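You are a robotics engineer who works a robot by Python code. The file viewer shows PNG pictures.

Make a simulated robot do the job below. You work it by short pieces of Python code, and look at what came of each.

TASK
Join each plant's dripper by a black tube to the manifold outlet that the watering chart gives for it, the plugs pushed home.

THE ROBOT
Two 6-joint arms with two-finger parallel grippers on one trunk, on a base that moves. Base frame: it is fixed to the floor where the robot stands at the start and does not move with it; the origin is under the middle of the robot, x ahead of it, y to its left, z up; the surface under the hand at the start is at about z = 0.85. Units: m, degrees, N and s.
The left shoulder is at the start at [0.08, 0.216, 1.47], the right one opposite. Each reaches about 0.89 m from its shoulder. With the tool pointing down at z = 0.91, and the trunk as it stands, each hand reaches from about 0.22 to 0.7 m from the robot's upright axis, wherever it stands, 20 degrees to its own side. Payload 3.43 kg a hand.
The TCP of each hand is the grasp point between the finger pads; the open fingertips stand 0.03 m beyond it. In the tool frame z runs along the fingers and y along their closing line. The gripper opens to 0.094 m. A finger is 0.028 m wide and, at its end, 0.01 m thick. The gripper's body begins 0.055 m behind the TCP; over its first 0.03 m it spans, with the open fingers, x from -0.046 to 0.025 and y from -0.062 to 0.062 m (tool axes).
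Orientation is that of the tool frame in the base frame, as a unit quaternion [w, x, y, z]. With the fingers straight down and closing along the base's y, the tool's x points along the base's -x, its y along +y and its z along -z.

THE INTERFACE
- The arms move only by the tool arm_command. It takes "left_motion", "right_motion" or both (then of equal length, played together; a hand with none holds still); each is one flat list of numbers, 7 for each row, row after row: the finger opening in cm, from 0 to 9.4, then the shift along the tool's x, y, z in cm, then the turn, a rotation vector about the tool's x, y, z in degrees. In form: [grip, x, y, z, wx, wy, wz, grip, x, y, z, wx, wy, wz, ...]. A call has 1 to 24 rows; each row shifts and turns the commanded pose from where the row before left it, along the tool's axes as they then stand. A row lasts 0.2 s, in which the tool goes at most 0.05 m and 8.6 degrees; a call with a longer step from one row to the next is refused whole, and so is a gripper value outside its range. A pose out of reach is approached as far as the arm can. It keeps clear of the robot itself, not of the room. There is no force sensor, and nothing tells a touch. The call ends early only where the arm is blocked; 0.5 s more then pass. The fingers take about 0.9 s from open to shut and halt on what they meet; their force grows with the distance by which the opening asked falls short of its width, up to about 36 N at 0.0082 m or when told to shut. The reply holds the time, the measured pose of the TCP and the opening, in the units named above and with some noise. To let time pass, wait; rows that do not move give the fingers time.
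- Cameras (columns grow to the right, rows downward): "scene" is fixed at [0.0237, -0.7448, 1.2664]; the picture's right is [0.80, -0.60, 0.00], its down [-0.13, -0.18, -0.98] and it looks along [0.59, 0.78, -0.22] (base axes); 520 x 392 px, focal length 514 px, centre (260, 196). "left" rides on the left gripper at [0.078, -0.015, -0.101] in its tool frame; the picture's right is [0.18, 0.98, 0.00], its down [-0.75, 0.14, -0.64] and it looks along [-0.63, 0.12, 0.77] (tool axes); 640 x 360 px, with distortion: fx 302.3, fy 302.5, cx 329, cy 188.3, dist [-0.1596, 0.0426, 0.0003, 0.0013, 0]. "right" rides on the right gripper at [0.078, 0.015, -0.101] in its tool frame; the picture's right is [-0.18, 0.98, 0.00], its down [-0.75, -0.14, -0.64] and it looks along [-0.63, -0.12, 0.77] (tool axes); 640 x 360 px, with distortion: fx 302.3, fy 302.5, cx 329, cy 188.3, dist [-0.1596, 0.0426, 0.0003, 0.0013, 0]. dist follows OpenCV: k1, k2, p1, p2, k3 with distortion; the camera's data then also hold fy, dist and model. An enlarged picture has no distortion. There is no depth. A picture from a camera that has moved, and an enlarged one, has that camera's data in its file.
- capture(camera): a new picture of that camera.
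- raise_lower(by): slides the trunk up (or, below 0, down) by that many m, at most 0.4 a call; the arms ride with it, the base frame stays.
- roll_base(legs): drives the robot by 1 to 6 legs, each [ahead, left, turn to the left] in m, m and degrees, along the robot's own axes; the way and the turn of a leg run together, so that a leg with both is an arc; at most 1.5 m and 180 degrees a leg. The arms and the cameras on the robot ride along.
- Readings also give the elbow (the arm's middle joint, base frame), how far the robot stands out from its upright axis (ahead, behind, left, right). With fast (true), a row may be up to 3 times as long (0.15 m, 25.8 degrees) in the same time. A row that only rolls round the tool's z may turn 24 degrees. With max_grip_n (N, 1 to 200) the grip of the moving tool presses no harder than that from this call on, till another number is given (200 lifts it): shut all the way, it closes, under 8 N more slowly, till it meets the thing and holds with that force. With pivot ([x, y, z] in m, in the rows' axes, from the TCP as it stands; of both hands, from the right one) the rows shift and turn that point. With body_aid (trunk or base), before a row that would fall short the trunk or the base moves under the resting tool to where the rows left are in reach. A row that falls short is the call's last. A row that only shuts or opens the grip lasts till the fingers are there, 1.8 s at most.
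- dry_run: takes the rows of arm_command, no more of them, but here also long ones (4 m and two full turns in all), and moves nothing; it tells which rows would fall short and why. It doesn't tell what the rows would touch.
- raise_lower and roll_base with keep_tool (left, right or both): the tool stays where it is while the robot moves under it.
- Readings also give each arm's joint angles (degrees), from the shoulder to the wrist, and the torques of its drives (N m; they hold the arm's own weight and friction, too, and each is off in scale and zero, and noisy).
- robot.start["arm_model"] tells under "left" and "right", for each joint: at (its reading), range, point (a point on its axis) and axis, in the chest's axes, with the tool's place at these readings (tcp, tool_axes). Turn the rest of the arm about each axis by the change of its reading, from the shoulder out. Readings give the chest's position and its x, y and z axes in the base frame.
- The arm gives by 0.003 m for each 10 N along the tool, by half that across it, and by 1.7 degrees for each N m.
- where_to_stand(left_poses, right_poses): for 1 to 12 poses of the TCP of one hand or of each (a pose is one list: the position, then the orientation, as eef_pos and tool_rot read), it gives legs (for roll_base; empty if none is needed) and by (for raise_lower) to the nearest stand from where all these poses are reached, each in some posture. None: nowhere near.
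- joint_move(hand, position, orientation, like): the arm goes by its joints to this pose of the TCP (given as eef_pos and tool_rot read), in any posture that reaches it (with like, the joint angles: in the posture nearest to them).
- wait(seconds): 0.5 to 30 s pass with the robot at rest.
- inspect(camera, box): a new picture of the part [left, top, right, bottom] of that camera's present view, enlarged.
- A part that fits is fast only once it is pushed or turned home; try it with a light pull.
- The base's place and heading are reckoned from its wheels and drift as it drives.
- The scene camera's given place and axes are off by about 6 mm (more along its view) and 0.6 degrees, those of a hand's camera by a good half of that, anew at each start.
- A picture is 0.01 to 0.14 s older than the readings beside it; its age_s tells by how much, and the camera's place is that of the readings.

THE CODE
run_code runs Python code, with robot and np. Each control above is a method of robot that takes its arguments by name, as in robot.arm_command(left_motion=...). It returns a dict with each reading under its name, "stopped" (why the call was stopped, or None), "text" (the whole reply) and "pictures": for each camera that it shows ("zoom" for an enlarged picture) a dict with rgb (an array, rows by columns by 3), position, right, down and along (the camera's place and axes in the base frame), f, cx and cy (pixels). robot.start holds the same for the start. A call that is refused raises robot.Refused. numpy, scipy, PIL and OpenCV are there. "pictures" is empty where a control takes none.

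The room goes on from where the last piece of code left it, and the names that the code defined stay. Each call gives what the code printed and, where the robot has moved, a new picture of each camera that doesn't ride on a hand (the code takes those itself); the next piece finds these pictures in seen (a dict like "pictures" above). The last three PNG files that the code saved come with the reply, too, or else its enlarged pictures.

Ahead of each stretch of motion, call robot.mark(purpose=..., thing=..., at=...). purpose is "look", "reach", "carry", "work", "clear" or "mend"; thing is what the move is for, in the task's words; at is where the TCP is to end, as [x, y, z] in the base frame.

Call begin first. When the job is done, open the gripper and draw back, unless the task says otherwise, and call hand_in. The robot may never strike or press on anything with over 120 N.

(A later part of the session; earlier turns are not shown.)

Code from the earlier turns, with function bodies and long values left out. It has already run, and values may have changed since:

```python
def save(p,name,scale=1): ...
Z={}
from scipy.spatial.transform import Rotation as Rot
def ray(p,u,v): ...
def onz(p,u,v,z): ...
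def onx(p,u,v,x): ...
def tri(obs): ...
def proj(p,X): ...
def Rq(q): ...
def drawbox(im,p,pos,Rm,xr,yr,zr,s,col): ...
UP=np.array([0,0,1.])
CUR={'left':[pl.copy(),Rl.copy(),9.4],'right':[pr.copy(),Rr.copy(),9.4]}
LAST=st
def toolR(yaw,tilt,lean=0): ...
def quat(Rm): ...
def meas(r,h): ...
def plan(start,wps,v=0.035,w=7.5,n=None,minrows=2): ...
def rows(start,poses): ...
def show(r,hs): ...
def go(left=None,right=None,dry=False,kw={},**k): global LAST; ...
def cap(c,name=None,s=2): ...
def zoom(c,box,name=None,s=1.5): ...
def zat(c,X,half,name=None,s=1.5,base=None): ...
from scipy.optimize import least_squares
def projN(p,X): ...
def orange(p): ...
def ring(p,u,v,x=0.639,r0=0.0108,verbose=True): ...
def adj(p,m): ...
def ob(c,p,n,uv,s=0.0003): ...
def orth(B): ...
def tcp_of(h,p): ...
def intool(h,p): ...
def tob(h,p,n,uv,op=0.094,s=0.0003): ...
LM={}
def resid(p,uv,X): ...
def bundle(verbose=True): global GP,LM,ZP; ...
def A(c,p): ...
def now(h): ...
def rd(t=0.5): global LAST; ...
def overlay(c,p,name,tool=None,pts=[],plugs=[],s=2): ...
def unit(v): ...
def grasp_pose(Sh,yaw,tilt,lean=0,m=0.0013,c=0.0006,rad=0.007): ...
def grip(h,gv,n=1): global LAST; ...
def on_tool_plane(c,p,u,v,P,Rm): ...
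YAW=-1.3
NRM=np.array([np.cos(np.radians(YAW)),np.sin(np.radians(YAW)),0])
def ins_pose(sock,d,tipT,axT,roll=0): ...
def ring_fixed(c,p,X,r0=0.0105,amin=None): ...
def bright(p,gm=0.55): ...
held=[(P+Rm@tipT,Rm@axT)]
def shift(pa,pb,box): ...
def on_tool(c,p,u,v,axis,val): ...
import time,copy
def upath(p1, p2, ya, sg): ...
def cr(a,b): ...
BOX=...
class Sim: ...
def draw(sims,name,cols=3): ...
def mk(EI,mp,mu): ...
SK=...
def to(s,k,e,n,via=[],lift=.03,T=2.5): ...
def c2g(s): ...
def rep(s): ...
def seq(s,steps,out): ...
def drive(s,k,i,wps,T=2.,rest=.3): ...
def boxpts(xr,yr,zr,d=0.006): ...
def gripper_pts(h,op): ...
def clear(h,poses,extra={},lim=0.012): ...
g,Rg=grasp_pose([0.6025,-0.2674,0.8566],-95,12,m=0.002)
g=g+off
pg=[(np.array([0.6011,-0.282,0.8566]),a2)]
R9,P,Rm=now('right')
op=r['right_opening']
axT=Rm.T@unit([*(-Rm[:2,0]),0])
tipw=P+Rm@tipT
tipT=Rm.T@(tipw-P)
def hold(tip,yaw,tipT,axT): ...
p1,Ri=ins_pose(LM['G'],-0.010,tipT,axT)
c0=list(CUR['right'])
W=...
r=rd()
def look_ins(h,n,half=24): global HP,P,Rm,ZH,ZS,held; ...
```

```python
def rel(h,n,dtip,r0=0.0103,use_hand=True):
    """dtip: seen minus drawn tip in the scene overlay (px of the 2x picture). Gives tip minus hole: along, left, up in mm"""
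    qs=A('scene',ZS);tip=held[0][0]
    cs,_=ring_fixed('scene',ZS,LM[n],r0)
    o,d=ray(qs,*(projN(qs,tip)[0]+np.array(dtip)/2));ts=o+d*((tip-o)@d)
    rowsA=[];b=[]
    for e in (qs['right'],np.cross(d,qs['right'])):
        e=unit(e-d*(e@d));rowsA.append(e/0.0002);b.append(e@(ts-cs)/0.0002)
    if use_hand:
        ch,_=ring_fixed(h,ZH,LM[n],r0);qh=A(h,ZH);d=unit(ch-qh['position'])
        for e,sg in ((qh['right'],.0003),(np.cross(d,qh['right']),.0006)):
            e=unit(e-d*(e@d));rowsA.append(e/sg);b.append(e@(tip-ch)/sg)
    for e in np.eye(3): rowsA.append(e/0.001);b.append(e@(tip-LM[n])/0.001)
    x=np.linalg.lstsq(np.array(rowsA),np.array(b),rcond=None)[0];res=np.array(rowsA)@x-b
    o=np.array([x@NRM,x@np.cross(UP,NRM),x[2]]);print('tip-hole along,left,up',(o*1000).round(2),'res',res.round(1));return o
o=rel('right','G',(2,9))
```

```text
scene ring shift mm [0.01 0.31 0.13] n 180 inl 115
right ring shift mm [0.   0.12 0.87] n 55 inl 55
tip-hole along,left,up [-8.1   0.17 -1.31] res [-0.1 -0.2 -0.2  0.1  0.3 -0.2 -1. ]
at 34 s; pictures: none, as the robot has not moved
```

```python
EY=np.cross(UP,NRM)
def insert(h,o,name,over=0.008):
    global r
    c0=list(CUR[h]);pm=meas(LAST,h)[0];tq0=LAST[h+'_joint torques'][5]
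    base=c0[0]-o[1]*EY-o[2]*UP*1.15;at=lambda d:(base+NRM*(d-o[0]),c0[1],0)
    robot.mark(purpose='work',thing='push the plug home in '+name,at=[float(x) for x in at(0.0145)[0]])
    r=go(**{h:[at(max(o[0]*.45,-0.004)),at(0.005)]},v=0.005)
    d=(meas(r,h)[0]-pm)@NRM+o[0];print('depth mm',round(d*1000,1),'wrist torque change',round(r[h+'_joint torques'][5]-tq0,2))
    if d<0.003 or r['stopped']: print('NOT ENTERED');return None
    r=go(**{h:[at(0.0145+over)]},v=0.005);r=rd();show(r,[h])
    d=(meas(r,h)[0]-pm)@NRM+o[0];print('depth mm',round(d*1000,1),'wrist torque change',round(r[h+'_joint torques'][5]-tq0,2))
    return dict(at=at,pm=pm,o=o,tq0=tq0,h=h,name=name)
I=insert('right',o,'the Gardenia dripper')
look_ins('right','G')
```

```text
right t 34.9 pos [ 0.6007 -0.0742  0.9155] err mm [-0.7769  0.9749  0.6327] rot err [0.13 0.11 0.05] open 0.0123 j [-16.4, 24.2, 0.0, 65.4, -3.5, -78.6, 18.0] tq [0.56, 18.2, 0.34, 8.08, -0.12, 0.71, 0.0]
depth mm 3.0 wrist torque change 0.51
NOT ENTERED
right now [ 0.6016 -0.074   0.9135] err [ 0.1   1.19 -1.42] [0.   0.22 0.06]
tip-ring [ 3.0937  0.9986 -0.0732]
at 35 s; pictures: scene, o2.png, o1.png
```

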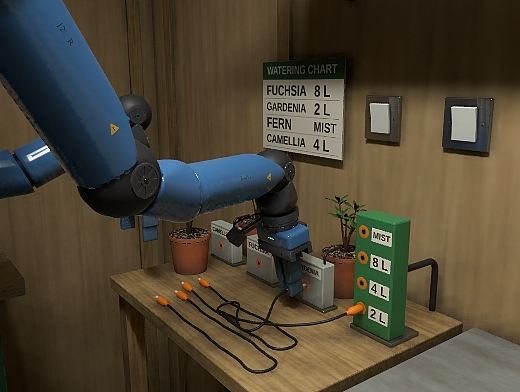

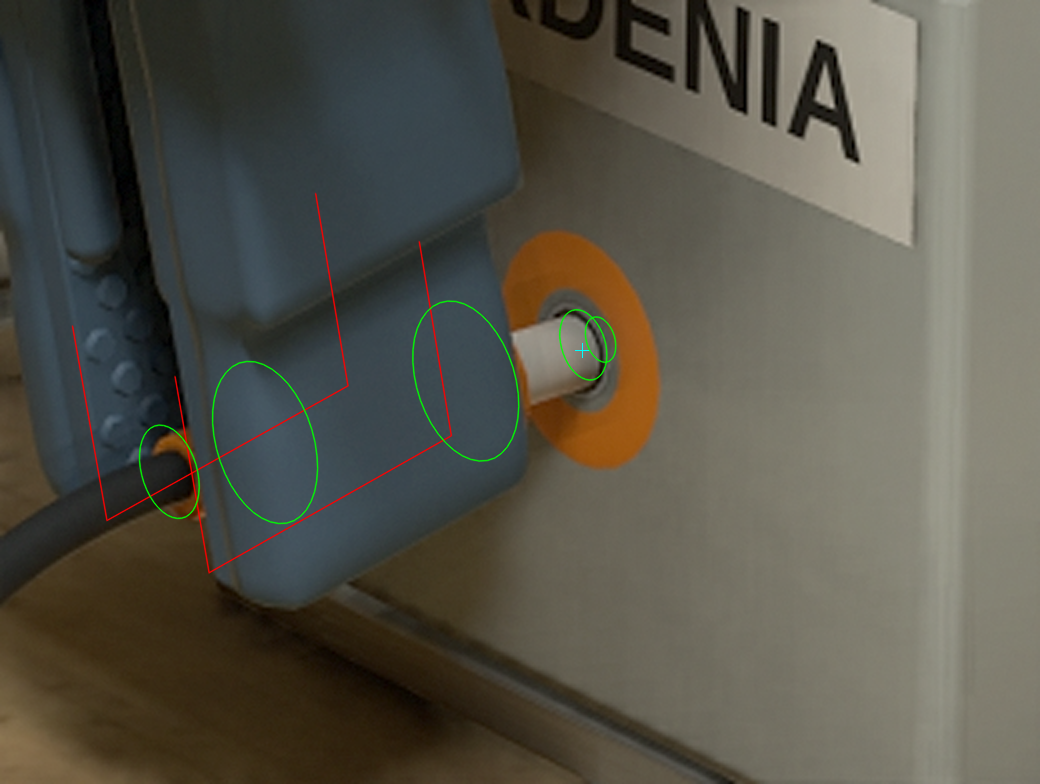

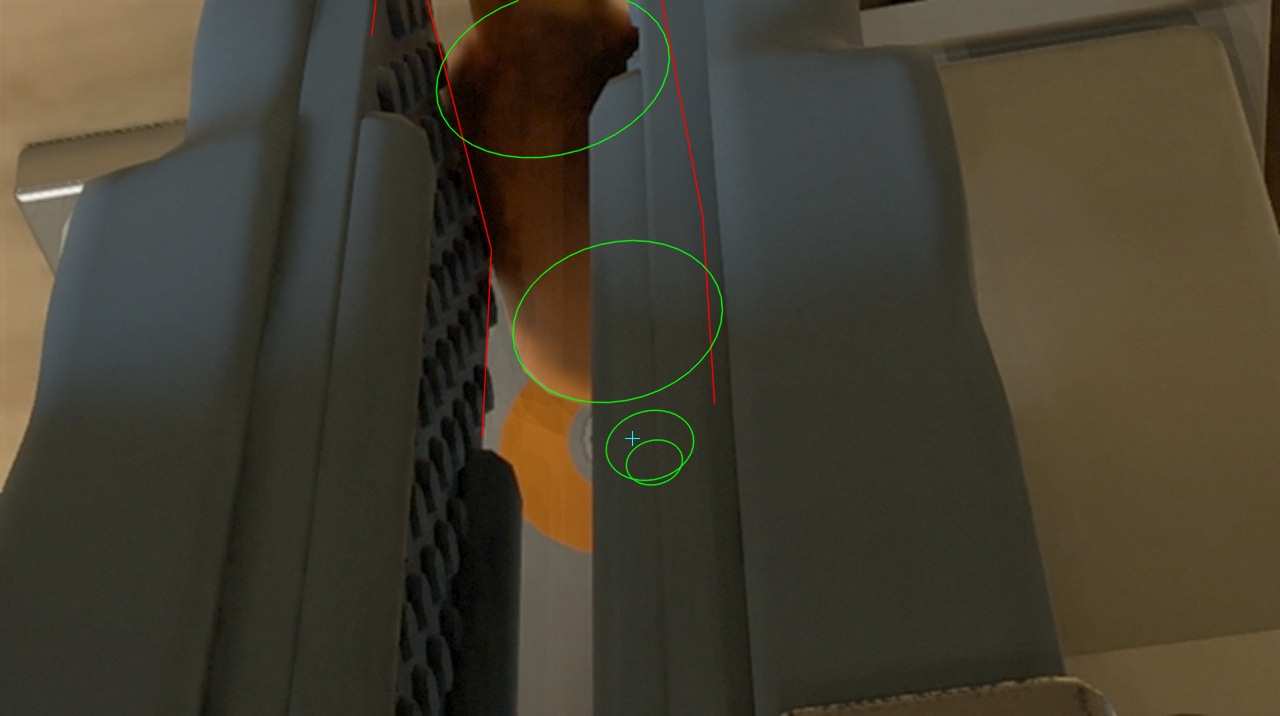

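```python
c0=list(CUR['right']);atG=lambda d:(c0[0]+NRM*(d-0.005),c0[1],0)
pmG=meas(LAST,'right')[0]-NRM*0.003
r=go(right=[atG(0.0145+0.008)],v=0.005);r=rd();show(r,['right']);print('depth',(meas(r,'right')[0]-pmG)@NRM)
look_ins('right','G');ref=ZS
```

```text
right t 36.3 pos [ 0.6117 -0.0755  0.9149] err mm [-7.2724  0.0719  0.0327] rot err [0.   0.91 0.26] open 0.0123 j [-15.9, 27.4, 0.0, 60.3, -3.2, -77.4, 17.4] tq [2.62, 24.73, -0.02, 9.29, -0.82, 3.32, 0.02]
right t 36.8 pos [ 0.6117 -0.0755  0.9149] err mm [-7.2724  0.0719  0.0327] rot err [0.   0.91 0.26] open 0.0123 j [-15.9, 27.3, 0.0, 60.4, -3.2, -77.5, 17.4] tq [2.5, 25.42, 0.0, 9.41, -0.95, 3.54, 0.03]
depth 0.014026662236194344
right now [ 0.612  -0.0751  0.9148] err [-6.97  0.44 -0.11] [-0.17  0.96  0.18]
tip-ring [13.1947 -0.13    0.6957]
at 37 s; pictures: scene, o2.png, o1.png
```

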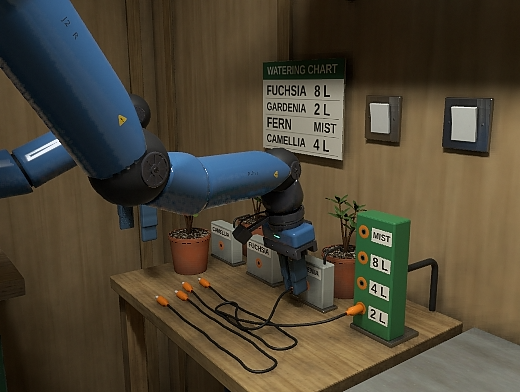

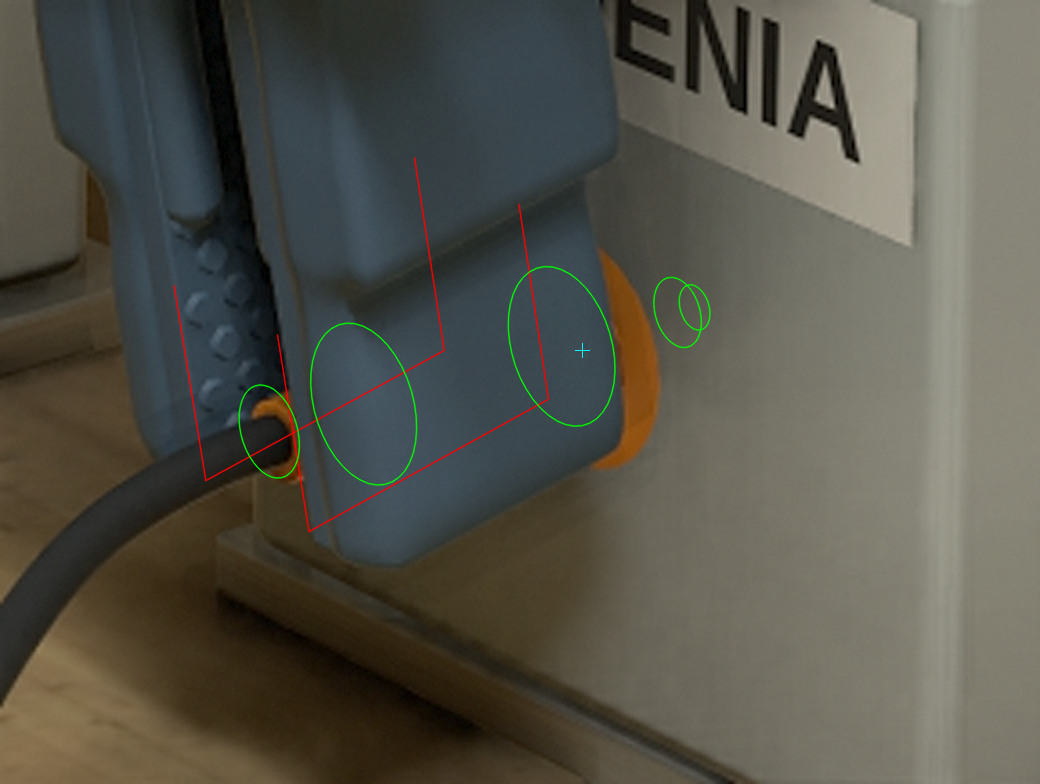

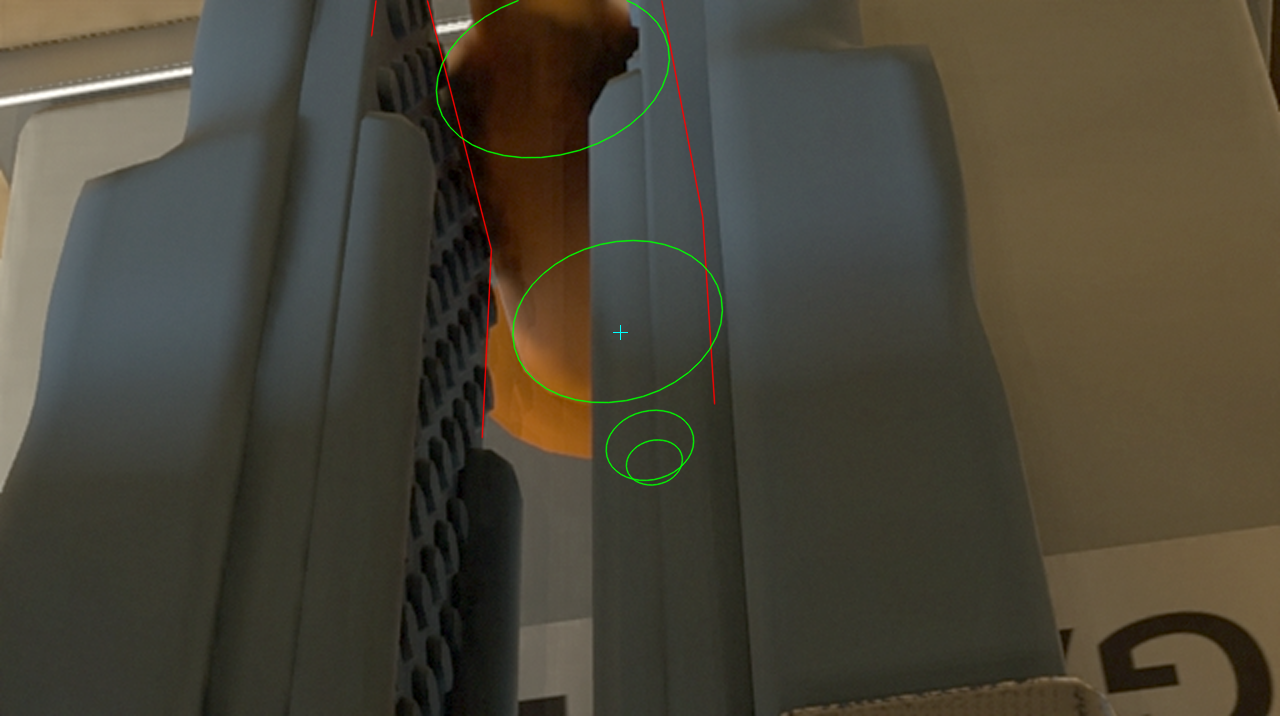

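```python
def press_and_pull(h,at,n,name,d0,box,extra=0.0025,pull=0.011):
    global r
    ref=zat('scene',LM[n]-NRM*.015,24);k=(projN(A('scene',ref),LM[n]+NRM*.001)-projN(A('scene',ref),LM[n]))[0]
    if extra:
        r=go(**{h:[at(d0+extra)]},v=0.002);z=zat('scene',LM[n]-NRM*.015,24);sh=shift(ref,z,box);print('pressed: moved mm',sh[0][0]/k[0],sh)
    robot.mark(purpose='work',thing='light pull on the plug in '+name,at=[float(x) for x in at(d0-pull)[0]])
    r=go(**{h:[at(d0-pull)]},v=0.005);r=rd();show(r,[h]);z=zat('scene',LM[n]-NRM*.015,24);sh=shift(ref,z,box);print('pulled: moved mm',sh[0][0]/k[0],sh)
    save(bright(z,.7),'o2.png',2)
press_and_pull('right',atG,'G','the Gardenia dripper',0.0225,(85,120,200,275))
```

```text
right t 37.4 pos [ 0.6118 -0.0755  0.915 ] err mm [-9.6718  0.1286  0.1327] rot err [0.   1.03 0.26] open 0.0123 j [-15.9, 27.6, 0.0, 59.9, -3.1, -77.4, 17.4] tq [2.92, 26.04, 0.08, 9.89, -1.11, 4.04, -0.01]
pressed: moved mm 0.03499108489266919 (array([ 0.1518, -0.2523], dtype=float32), 0.991)
right t 38.4 pos [ 0.6112 -0.0755  0.9144] err mm [ 3.2248 -0.1777 -0.4673] rot err [ 0.12 -0.13  0.16] open 0.0123 j [-16.1, 25.7, 0.0, 63.1, -3.5, -77.5, 17.7] tq [-0.8, 14.9, 0.11, 6.73, 0.21, -0.36, 0.03]
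right t 38.9 pos [ 0.6108 -0.0753  0.9146] err mm [ 2.8248  0.0223 -0.2673] rot err [ 0.12 -0.24  0.16] open 0.0123 j [-16.1, 25.7, 0.0, 63.1, -3.5, -77.3, 17.8] tq [-0.54, 14.8, -0.19, 6.6, 0.25, -0.62, -0.02]
pulled: moved mm -0.37377400210759054 (array([-1.6216,  4.9702], dtype=float32), 0.96)
at 39 s; pictures: scene, o2.png
```

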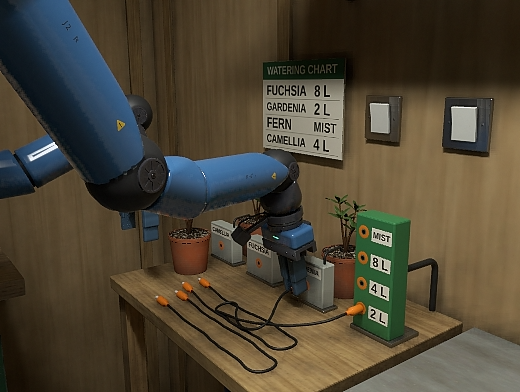

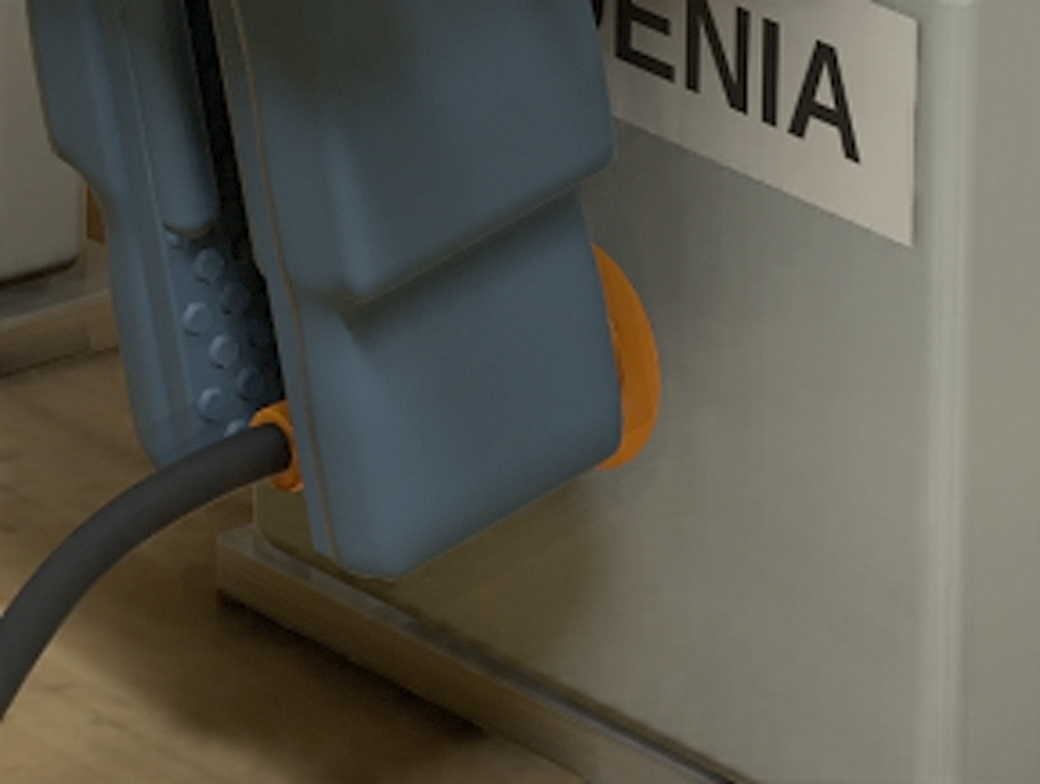

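```python
L2=cap('left');Z['lw']=zoom('left',[0,20,230,200],'lw',2)
Z['sw2']=zoom('scene',[195,280,305,362],'sw2',2.2)
Z['spot']=zoom('scene',[150,185,240,285],'spot',2)
```

```text
at 39 s; pictures: lw.png, sw2.png, spot.png
```

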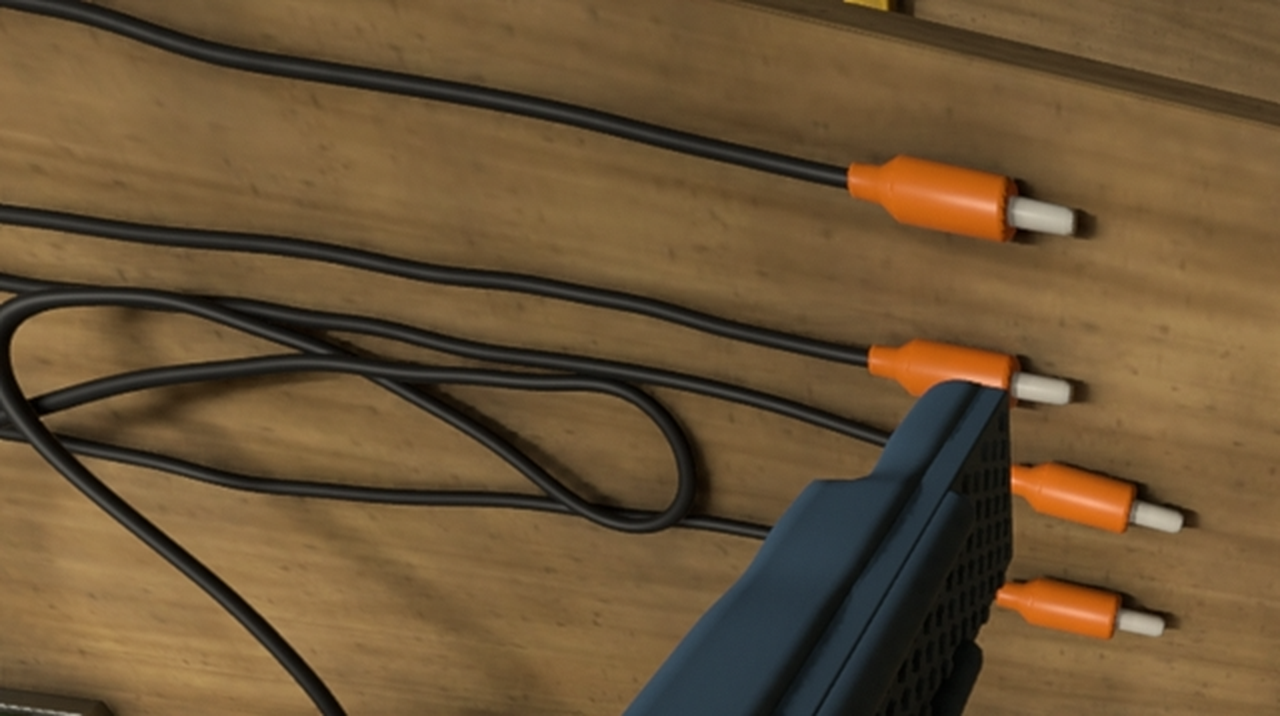

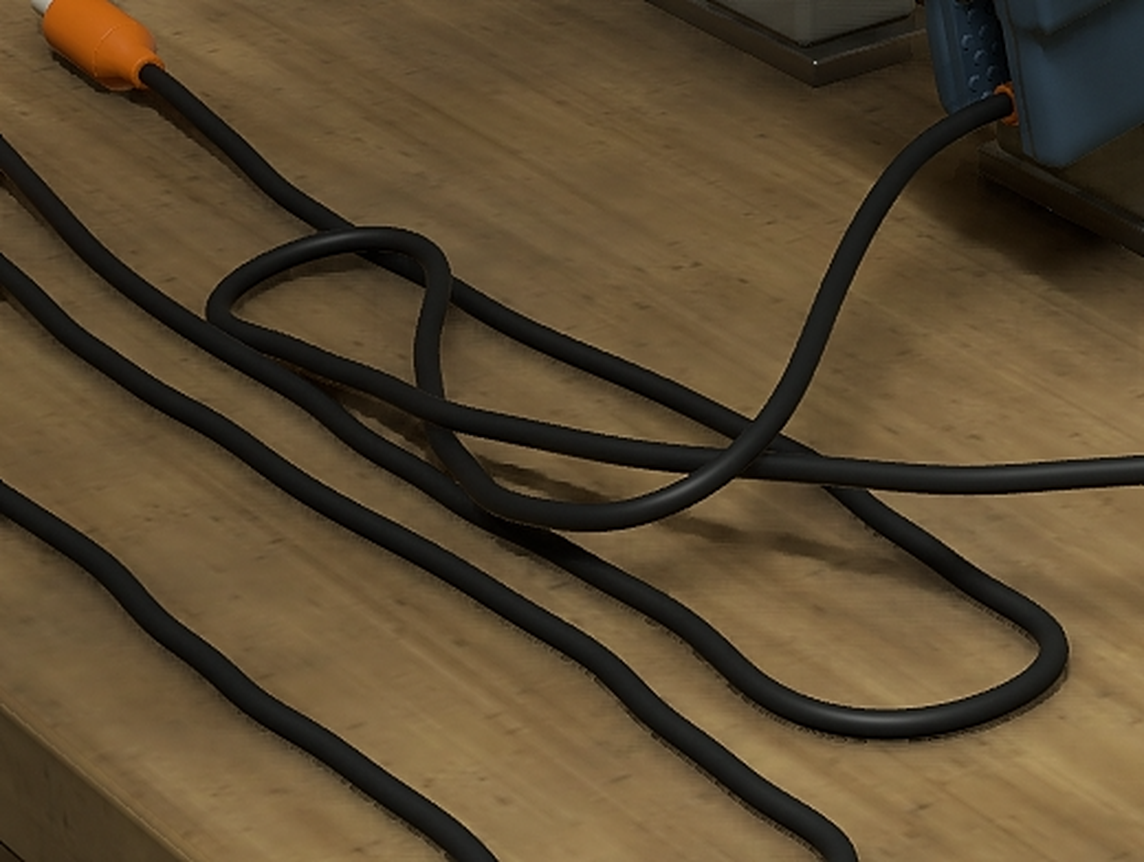

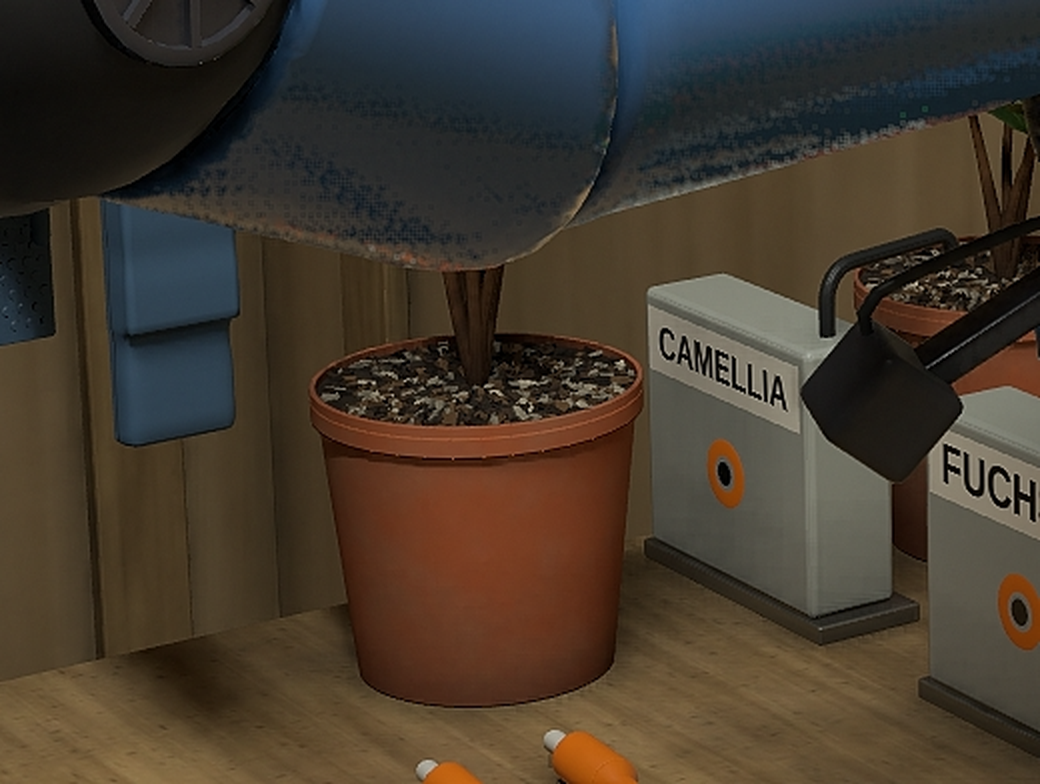

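```python
q=A('scene',Z['spot']);ql=A('left',L2)
def circ(ptsxy):
    X=np.array(ptsxy)[:,:2];s=least_squares(lambda w:np.linalg.norm(X-w[:2],axis=1)-w[2],[*X.mean(0),.03]);return s.x,s.fun.round(4)
print('base',circ([onz(q,u/2,v/2,.8496) for u,v in [(362,678),(400,698),(480,707),(560,699),(608,673)]]+[onz(ql,u/2,v/2,.8496) for u,v in [(632,376),(660,354),(692,348),(725,356),(745,373)]]))
for z in(.925,.93,.935): print('rim',z,circ([onz(q,u/2,v/2,z) for u,v in [(310,385),(360,417),(470,430),(590,417),(642,376),(590,342),(400,341)]]))
ql2=A('left',Z['lw'])
print('C apex',onz(ql2,688/2,465/2,.856),'C near',onz(ql2,590/2,380/2,.853),'C2 bow',tri([(ql2,15/2,325/2),(A('scene',Z['sw2']),640/2.2,510/2.2)]))
for n,u,v in [('A1',851,179),('A2',872,359),('B1t',1181,521),('B2t',1163,626),('B2r',1000,596)]: print(n,onz(ql2,u/2,v/2,.8566))
class BS:
    """several parameter sets at once"""
    def __init__(s,par):
        b=Sim();B=len(par);s.B=B;s.par=par;t=lambda a:np.repeat(a[None],B,0).copy()
        s.x,s.Q,s.R0,s.l,s.m,s.rad,s.kb=[t(a) for a in(b.x,b.Q,b.R0,b.l,b.m,b.rad,b.kb)]
        g=lambda k:np.array([p[k] for p in par])[:,None,None]
        s.kb[:]=g('EI')/.015;s.kb[...,[0,-1]]=.16;s.kb[...,[1,-2]]=np.minimum(.12,2*g('EI')/.015);s.m[...,:3]=s.m[...,-3:]=g('mp')/3
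        s.mu=g('mu');s.gj=np.ones_like(s.kb)*g('gj');s.gj[...,[0,-1]]=1;s.ky=np.ones_like(s.kb)*g('ky')*.015;s.ky[...,[0,-1]]=9;s.pl=np.zeros(s.kb.shape+(3,))
        s.v=np.zeros_like(s.x);s.w=np.zeros(s.l.shape+(3,));s.ft=s.v.copy();s.fix={};s.pot=np.array([.565,.222])
    def copy(s): return copy.deepcopy(s)
    def pose(s,k,e):
        a,b=(s.x[:,k,0],s.x[:,k,2]) if e==0 else (s.x[:,k,-1],s.x[:,k,-3]);d=a-b
        return a.copy(),np.degrees(np.arctan2(d[:,1],d[:,0]))
    def one(s,i):
        o=Sim.__new__(Sim);o.x=s.x[i].copy();o.l=s.l[i];o.pot=s.pot;o.fix=s.fix.copy();return o
    def move(s,paths,T=2.,rest=.4):
        dt=5e-4;n=int(T/dt);I={};B=s.B
        for (k,e),w in paths.items():
            a,y=s.pose(k,e);Ws=[]
            for i in range(B):
                W=np.array([[*a[i],y[i]]]+[[*(a[i]+p),y[i]] if yy is None else [*p,yy] for p,yy in w]);u=np.r_[0,np.cumsum(np.linalg.norm(np.diff(W*[1,1,1,.001],axis=0),axis=1))]
                q=(1-np.cos(np.linspace(0,np.pi,n)))/2*u[-1];Ws.append(np.array([np.interp(q,u,W[:,j]) for j in range(4)]).T)
            W=np.stack(Ws,1);an=np.radians(W[...,3]);X=W[...,None,:3]-np.array([0,.017,.034])[:,None]*np.stack([np.cos(an),np.sin(an),0*an],-1)[...,None,:]
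            Rz=Rot.from_rotvec((an-np.radians(y)).reshape(-1,1)*UP).as_matrix().reshape(n,B,3,3);I[k,e]=(X,Rz@s.Q[:,k,0 if e==0 else -1])
        J=6e-8;K=350;ne=s.l.shape[-1];rs=np.maximum(s.rad[0,:,1:],s.rad[0,:,:-1]).ravel();idx=np.arange(3*ne);nid=idx+idx//ne;NN=3*(ne+1);okp=(nid[None]-nid[:,None]>4);lim=(.022+rs[:,None]+rs)**2;bx=BOX[:5]
        for it in range(n+int(rest/dt)):
            if it<n:
                for ke,(X,Q) in I.items(): s.fix[ke]=(X[it],Q[it])
            for (k,e),(X,Q) in s.fix.items():
                if e==0: s.x[:,k,:3]=X;s.Q[:,k,:2]=Q[:,None];s.v[:,k,:3]=0;s.w[:,k,:2]=0
                else: s.x[:,k,-3:]=X[:,::-1];s.Q[:,k,-2:]=Q[:,None];s.v[:,k,-3:]=0;s.w[:,k,-2:]=0
            t1=s.Q[...,0];t=t1*s.l[...,None];f=K*(s.x[:,:,1:]-s.x[:,:,:-1]-t)+0.03*(s.v[:,:,1:]-s.v[:,:,:-1]-cr(s.w,t))
            F=np.zeros_like(s.x);F[:,:,:-1]+=f;F[:,:,1:]-=f;F[...,2]-=9.81*s.m;Tq=cr(t,f)
            Qa=s.Q[:,:,:-1]@s.R0;D=Qa.swapaxes(-1,-2)@s.Q[:,:,1:]
            th=.5*np.stack([D[...,2,1]-D[...,1,2],D[...,0,2]-D[...,2,0],D[...,1,0]-D[...,0,1]],-1)-s.pl;th[...,0]*=s.gj
            sc=np.minimum(1,s.ky/(np.sqrt((th*th).sum(-1))+1e-9))[...,None];s.pl+=th*(1-sc)
            mo=s.kb[...,None]*np.einsum('...ij,...j->...i',Qa,th*sc)+1e-5*(s.w[:,:,1:]-s.w[:,:,:-1])
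            Tq[:,:,:-1]+=mo;Tq[:,:,1:]-=mo
            if it%20==0:
                d=s.x[...,None,:]-np.clip(s.x[...,None,:],bx[1:,:3],bx[1:,3:]);nb=(d*d).sum(-1).argmin(-1)+1;lo,hi=bx[nb,:3],bx[nb,3:]
                Xb=s.x.reshape(B,NN,3);mid=(Xb[:,nid]+Xb[:,nid+1])/2;sq=(mid*mid).sum(-1);pb,pi,pj=np.nonzero((sq[:,:,None]+sq[:,None]-2*mid@mid.swapaxes(1,2)<lim)&okp);pa,pb_=nid[pi]+pb*NN,nid[pj]+pb*NN;rr=rs[pi]+rs[pj];mup=s.mu.ravel()[pb]
            N=0
            for l_,h_ in((bx[0,:3],bx[0,3:]),(lo,hi)):
                d=s.x-np.minimum(np.maximum(s.x,l_),h_);dn=np.sqrt((d*d).sum(-1))+1e-9;N=N+(300*np.maximum(s.rad-dn,0)/dn)[...,None]*d
            if s.pot is not None:
                d=s.x[...,:2]-s.pot;dn=np.sqrt((d*d).sum(-1));N[...,:2]+=(300*np.maximum(.034+s.rad-dn,0)/dn*(s.x[...,2]<.93))[...,None]*d
            Nn=np.sqrt((N*N).sum(-1))+1e-12;nh=N/Nn[...,None]
            s.ft-=120*dt*s.v;s.ft-=nh*(s.ft*nh).sum(-1)[...,None];s.ft*=np.minimum(1,s.mu*Nn/(np.sqrt((s.ft**2).sum(-1))+1e-12))[...,None]
            F+=N+s.ft-nh*((s.v*nh).sum(-1)*.08*(Nn>1e-9))[...,None]
            if len(pa):
                Xf=s.x.reshape(-1,3);a,b=pa,pb_;u=Xf[a+1]-Xf[a];v=Xf[b+1]-Xf[b];w=Xf[a]-Xf[b];dot=lambda p,q:np.einsum('ij,ij->i',p,q)
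                uu,vv,uv,uw,vw=dot(u,u),dot(v,v),dot(u,v),dot(u,w),dot(v,w)
                sa=np.clip((uv*vw-vv*uw)/(uu*vv-uv*uv+1e-14),0,1);sb=np.clip((uv*sa+vw)/vv,0,1);sa=np.clip((uv*sb-uw)/uu,0,1)
                d=w+u*sa[:,None]-v*sb[:,None];dn=np.sqrt(dot(d,d))+1e-9;pen=rr-dn;k=pen>0
                if k.any():
                    V=s.v.reshape(-1,3);a,b,sa,sb=a[k],b[k],sa[k,None],sb[k,None];vr=V[a]*(1-sa)+V[a+1]*sa-V[b]*(1-sb)-V[b+1]*sb
                    fn=150*pen[k,None];ff=fn*d[k]/dn[k,None]-vr*np.minimum(.25,mup[k,None]*fn/(np.linalg.norm(vr,axis=1)[:,None]+1e-9))
                    np.add.at(F.reshape(-1,3),np.r_[a,a+1,b,b+1],np.r_[ff*(1-sa),ff*sa,-ff*(1-sb),-ff*sb])
            s.v=(s.v+dt*F/s.m[...,None])*(1-4*dt);s.w=(s.w+dt*Tq/J)*(1-20*dt);s.x+=dt*s.v
            Qt=s.Q.swapaxes(-1,-2);Qt=Qt+dt*cr(s.w[...,None,:],Qt)
            if it%4==0: Qt=1.5*Qt-.5*Qt@Qt.swapaxes(-1,-2)@Qt
            s.Q=Qt.swapaxes(-1,-2).copy()
        return s
def replay(par):
    s=BS(par).move({(2,0):[((.554,-.178,.879),-90),((.58,-.21,.90),-40),((.61,-.215,.894),0),(SK['2L'],0)]},T=2,rest=.3)
    a=s.pose(2,1);ap1=np.array([s.x[i,2,s.x[i,2,:,1].argmax()] for i in range(s.B)])
    s.move({(2,1):[((.578,-.272,.857),-95),((.572,-.284,.887),-95),((.58,-.285,.945),-45),((.588,-.224,.99),-5),((.596,-.125,.95),0),((.603,-.078,.897),0),(SK['G'],0)]},T=3.5,rest=.4)
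    for i,p in enumerate(par): print(i,p,'C2',a[0][i,:2],int(a[1][i]),'apex',ap1[i,:2],'then apex',s.x[i,2,22])
    return s
par=[dict(EI=EI,mp=.003,mu=mu,gj=gj,ky=ky) for EI,mu in[(5e-4,.6),(8e-4,1.)] for gj in(.25,1) for ky in(99,14,8)]
t0=time.time();sb=replay(par);print(time.time()-t0)
draw([(str(i),sb.one(i)) for i in range(sb.B)],'sim',4)
```

```text
base (array([0.5656, 0.2244, 0.0377]), array([ 0.0005,  0.0001,  0.0005,  0.0024, -0.0006, -0.0023, -0.0006,
        0.0002,  0.0002, -0.0004]))
rim 0.925 (array([0.5795, 0.2495, 0.0487]), array([ 0.0004, -0.0025,  0.0001,  0.0031, -0.0016, -0.0012,  0.0018]))
rim 0.93 (array([0.5713, 0.2349, 0.048 ]), array([ 0.0004, -0.0025,  0.0001,  0.003 , -0.0016, -0.0012,  0.0017]))
rim 0.935 (array([0.5631, 0.2203, 0.0473]), array([ 0.0004, -0.0024,  0.0001,  0.003 , -0.0016, -0.0011,  0.0017]))
C apex [0.5077 0.0192 0.856 ] C near [ 0.4889 -0.0016  0.853 ] C2 bow (array([ 0.4914, -0.1194,  0.8649]), array([0.0007, 0.0007]))
A1 [0.4263 0.0701 0.8566]
A2 [0.4681 0.0703 0.8566]
B1t [0.5003 0.1487 0.8566]
B2t [0.5377 0.1465 0.8566]
B2r [0.5355 0.0992 0.8566]
0 {'EI': 0.0005, 'mp': 0.003, 'mu': 0.6, 'gj': 0.25, 'ky': 99} C2 [ 0.6231 -0.2635] -74 apex [0.5197 0.0259] then apex [ 0.3442 -0.126   0.8421]
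1 {'EI': 0.0005, 'mp': 0.003, 'mu': 0.6, 'gj': 0.25, 'ky': 14} C2 [ 0.6103 -0.2609] -87 apex [0.5536 0.0438] then apex [ 0.4065 -0.0128  0.8606]
2 {'EI': 0.0005, 'mp': 0.003, 'mu': 0.6, 'gj': 0.25, 'ky': 8} C2 [ 0.6077 -0.2534] -89 apex [0.5697 0.0499] then apex [0.5069 0.0386 0.8541]
3 {'EI': 0.0005, 'mp': 0.003, 'mu': 0.6, 'gj': 1, 'ky': 99} C2 [ 0.6224 -0.2654] -73 apex [0.5191 0.0248] then apex [ 0.3303 -0.1741  0.8381]
4 {'EI': 0.0005, 'mp': 0.003, 'mu': 0.6, 'gj': 1, 'ky': 14} C2 [ 0.6096 -0.2602] -86 apex [0.553  0.0445] then apex [ 0.3972 -0.0211  0.8607]
5 {'EI': 0.0005, 'mp': 0.003, 'mu': 0.6, 'gj': 1, 'ky': 8} C2 [ 0.6077 -0.2546] -88 apex [0.5559 0.0497] then apex [0.5127 0.0343 0.8523]
6 {'EI': 0.0008, 'mp': 0.003, 'mu': 1.0, 'gj': 0.25, 'ky': 99} C2 [ 0.6291 -0.2497] -62 apex [ 0.4509 -0.0006] then apex [ 0.3281 -0.1508  0.8385]
7 {'EI': 0.0008, 'mp': 0.003, 'mu': 1.0, 'gj': 0.25, 'ky': 14} C2 [ 0.6267 -0.2529] -70 apex [0.4963 0.0238] then apex [ 0.339  -0.1205  0.8393]
8 {'EI': 0.0008, 'mp': 0.003, 'mu': 1.0, 'gj': 0.25, 'ky': 8} C2 [ 0.6068 -0.2485] -89 apex [0.5691 0.0534] then apex [0.5174 0.0385 0.8546]
9 {'EI': 0.0008, 'mp': 0.003, 'mu': 1.0, 'gj': 1, 'ky': 99} C2 [ 0.629  -0.2525] -59 apex [ 0.4495 -0.0029] then apex [ 0.3288 -0.163   0.8372]
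10 {'EI': 0.0008, 'mp': 0.003, 'mu': 1.0, 'gj': 1, 'ky': 14} C2 [ 0.6215 -0.2527] -73 apex [0.4875 0.022 ] then apex [ 0.3372 -0.1325  0.8436]
11 {'EI': 0.0008, 'mp': 0.003, 'mu': 1.0, 'gj': 1, 'ky': 8} C2 [ 0.6065 -0.2504] -88 apex [0.5557 0.0526] then apex [0.5434 0.0323 0.8619]
35.252910137176514
at 39 s; pictures: sim.png
```

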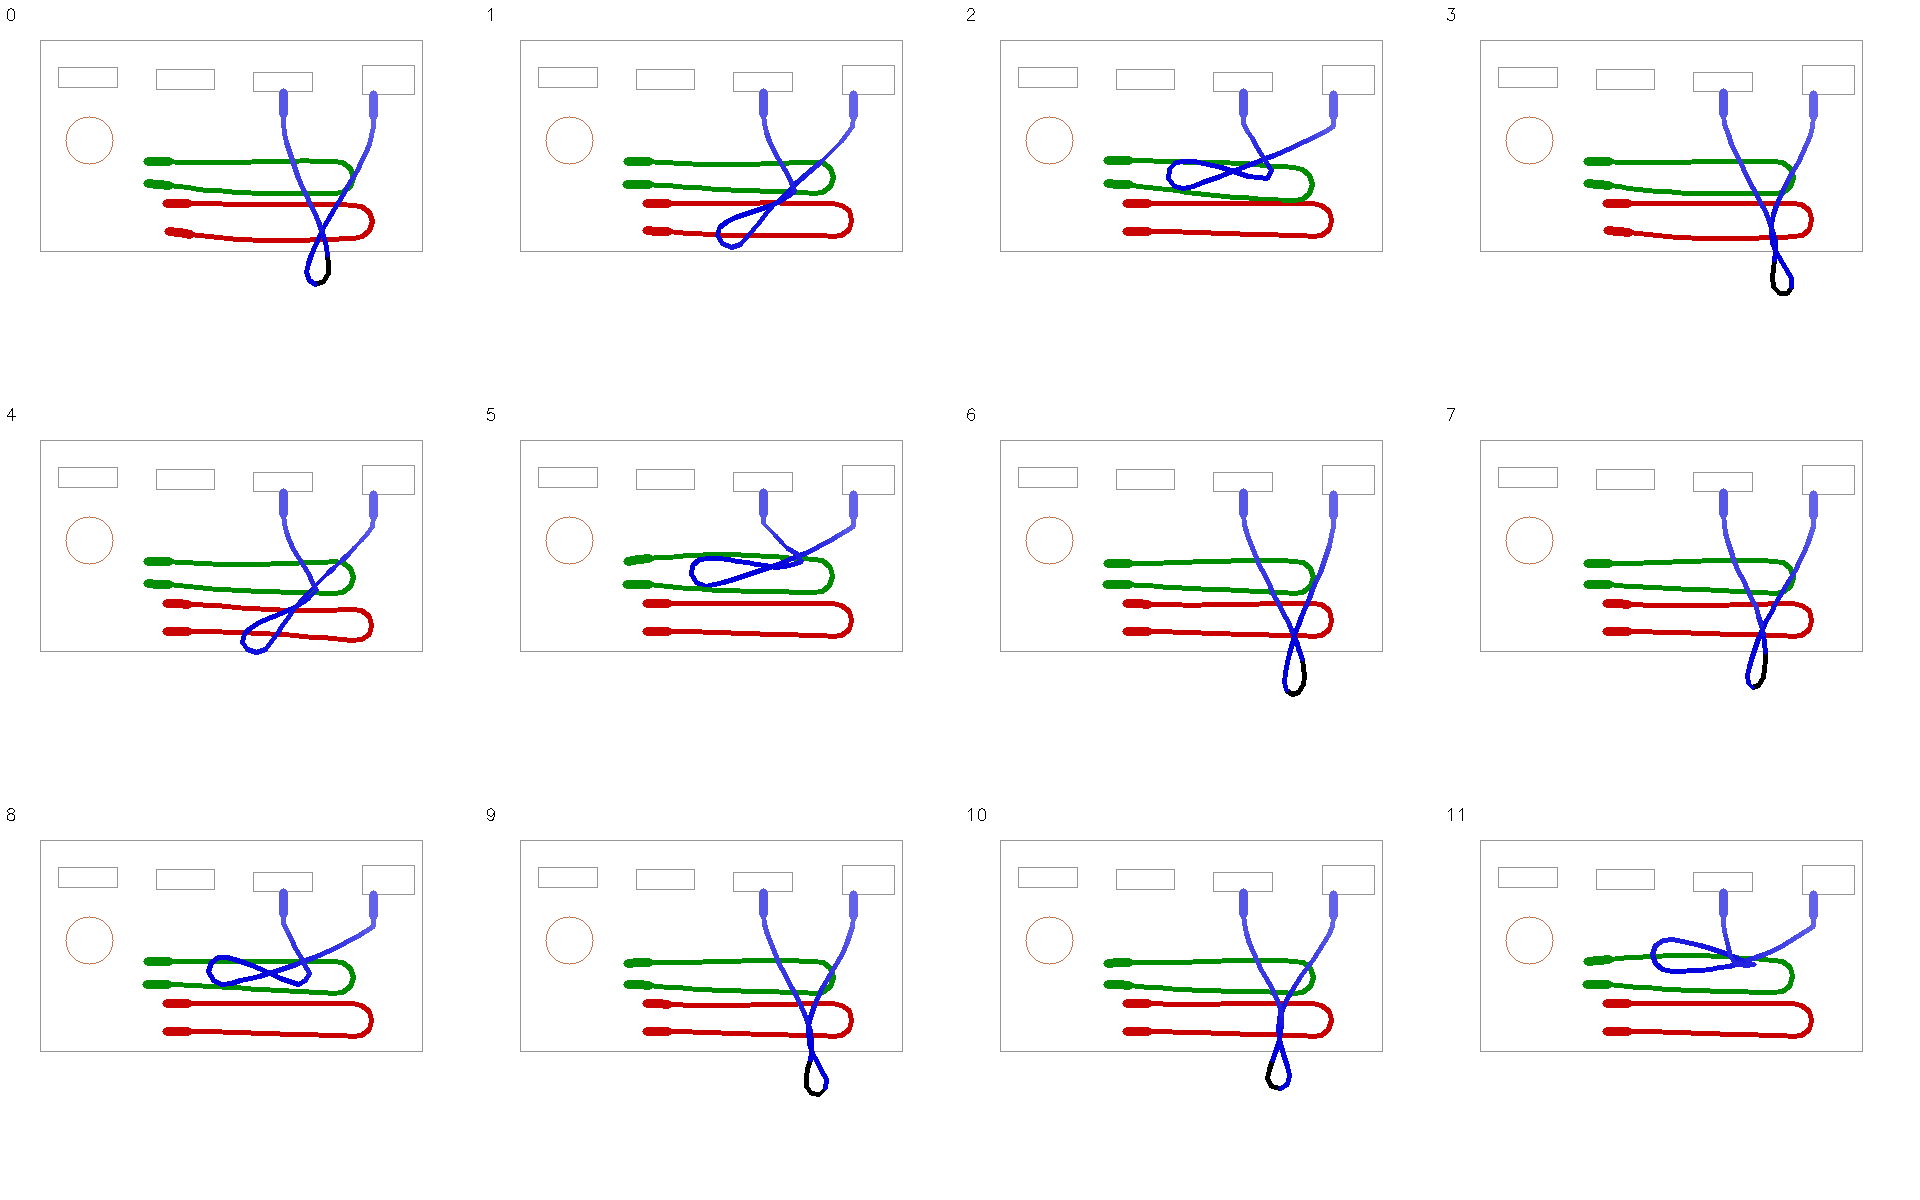

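```python
par=[dict(EI=a,mp=b,mu=c,gj=d,ky=e) for a,b,c,d,e in [(5e-4,.003,.6,.25,9.5),(5e-4,.003,.6,.5,11),(8e-4,.003,1,.25,9),(6.5e-4,.004,.8,1,10),(3.5e-4,.002,.6,.25,14),(5e-4,.004,.8,.25,14)]]
SB=replay(par)
def bseq(s,steps,out):
    s=s.copy()
    for stp in steps:
        k,e,n='ABC'.index(stp[0]),int(stp[1])-1,stp[2:];S_=np.array(SK[n])
        if n=='C': s.pot=None
        s.move({(k,e):[(np.array([0,0,.11 if n[-1]=='L' else .04]),None),(S_-[.035,0,0],0),(S_,0)]},T=2.5 if n[-1]=='L' else 1.6)
        print(stp)
        for kk in range(2):
            for ee in(0,1):
                if (kk,ee) not in s.fix:
                    a,y=s.pose(kk,ee);print('   ','AB'[kk]+str(ee+1),' '.join('(%.2f,%.2f%s|%d)'%(p[0],p[1],'' if abs(p[2]-.857)<.003 else ' z%.2f'%p[2],yy) for p,yy in zip(a,y)))
        out.append((stp,s.one(1)))
    print();return s
out=[]
bseq(SB,['B2C','B14L','A2F','A18L'],out);bseq(SB,['B24L','B1C','A2F','A18L'],out);bseq(SB,['B14L','B2C','A28L','A1F'],out)
draw(out,'sim',4)
```

```text
0 {'EI': 0.0005, 'mp': 0.003, 'mu': 0.6, 'gj': 0.25, 'ky': 9.5} C2 [ 0.6086 -0.2548] -88 apex [0.554  0.0487] then apex [0.504  0.0384 0.8544]
1 {'EI': 0.0005, 'mp': 0.003, 'mu': 0.6, 'gj': 0.5, 'ky': 11} C2 [ 0.6089 -0.2566] -87 apex [0.5535 0.0474] then apex [0.464  0.0217 0.8582]
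2 {'EI': 0.0008, 'mp': 0.003, 'mu': 1, 'gj': 0.25, 'ky': 9} C2 [ 0.6074 -0.2495] -88 apex [0.5683 0.0525] then apex [0.4637 0.0218 0.8583]
3 {'EI': 0.00065, 'mp': 0.004, 'mu': 0.8, 'gj': 1, 'ky': 10} C2 [ 0.6046 -0.2509] -90 apex [0.5689 0.0513] then apex [0.4832 0.0299 0.8574]
4 {'EI': 0.00035, 'mp': 0.002, 'mu': 0.6, 'gj': 0.25, 'ky': 14} C2 [ 0.6104 -0.2537] -89 apex [0.5657 0.0477] then apex [0.6055 0.0181 0.8524]
5 {'EI': 0.0005, 'mp': 0.004, 'mu': 0.8, 'gj': 0.25, 'ky': 14} C2 [ 0.6004 -0.2435] -96 apex [0.5648 0.0529] then apex [0.4711 0.03   0.8578]
B2C
    A1 (0.43,0.10|89) (0.43,0.10|89) (0.43,0.10|89) (0.43,0.10|90) (0.43,0.10|89) (0.43,0.10|90)
    A2 (0.46,0.10|91) (0.46,0.10|88) (0.47,0.10|86) (0.47,0.10|84) (0.46,0.10|90) (0.46,0.10|86)
    B1 (0.48,0.24|84) (0.46,0.20|96) (0.50,0.15|75) (0.50,0.16|74) (0.49,0.27|84) (0.48,0.17|85)
B14L
    A1 (0.43,0.10|89) (0.43,0.10|89) (0.43,0.10|89) (0.43,0.10|90) (0.43,0.10|89) (0.43,0.10|89)
    A2 (0.46,0.10|91) (0.46,0.10|88) (0.47,0.10|86) (0.47,0.10|88) (0.46,0.10|90) (0.46,0.10|87)
A2F
    A1 (0.42,0.14|88) (0.42,0.15|87) (0.42,0.14|87) (0.42,0.14|84) (0.42,0.14|85) (0.43,0.11|87)
A18L

B24L
    A1 (0.43,0.10|89) (0.43,0.10|90) (0.43,0.10|90) (0.43,0.10|89) (0.43,0.10|89) (0.43,0.10|89)
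    A2 (0.47,0.10|89) (0.47,0.10|90) (0.47,0.10|88) (0.47,0.10|90) (0.47,0.10|89) (0.47,0.10|89)
    B1 (0.48,0.07|91) (0.50,0.13|88) (0.50,0.13|89) (0.50,0.13|88) (0.49,0.02|88) (0.50,0.12|91)
B1C
    A1 (0.43,0.10|90) (0.43,0.10|90) (0.43,0.10|90) (0.43,0.10|89) (0.43,0.13|89) (0.43,0.10|89)
    A2 (0.47,0.10|90) (0.47,0.10|90) (0.47,0.10|88) (0.47,0.10|90) (0.47,0.12|90) (0.47,0.10|90)
A2F
    A1 (0.42,0.15|88) (0.43,0.13|84) (0.42,0.14|87) (0.42,0.14|85) (0.44,0.17|77) (0.43,0.11|85)
A18L

B14L
    A1 (0.43,0.10|89) (0.43,0.10|89) (0.43,0.10|89) (0.43,0.10|90) (0.43,0.10|89) (0.43,0.10|89)
    A2 (0.47,0.10|89) (0.47,0.10|89) (0.47,0.10|88) (0.47,0.10|89) (0.47,0.10|89) (0.47,0.10|89)
    B2 (0.53,0.10|89) (0.53,0.10|94) (0.53,0.14|95) (0.53,0.10|80) (0.53,0.13|88) (0.53,0.14|89)
B2C
    A1 (0.43,0.10|89) (0.43,0.10|89) (0.43,0.10|89) (0.43,0.10|90) (0.43,0.10|89) (0.43,0.10|89)
    A2 (0.47,0.10|89) (0.47,0.10|89) (0.47,0.10|88) (0.47,0.10|89) (0.47,0.10|89) (0.47,0.10|89)
A28L
    A1 (0.45,0.01|82) (0.42,0.10|91) (0.43,0.12|87) (0.43,0.11|88) (0.45,-0.00|80) (0.43,0.11|88)
A1F
at 39 s; pictures: sim.png
```

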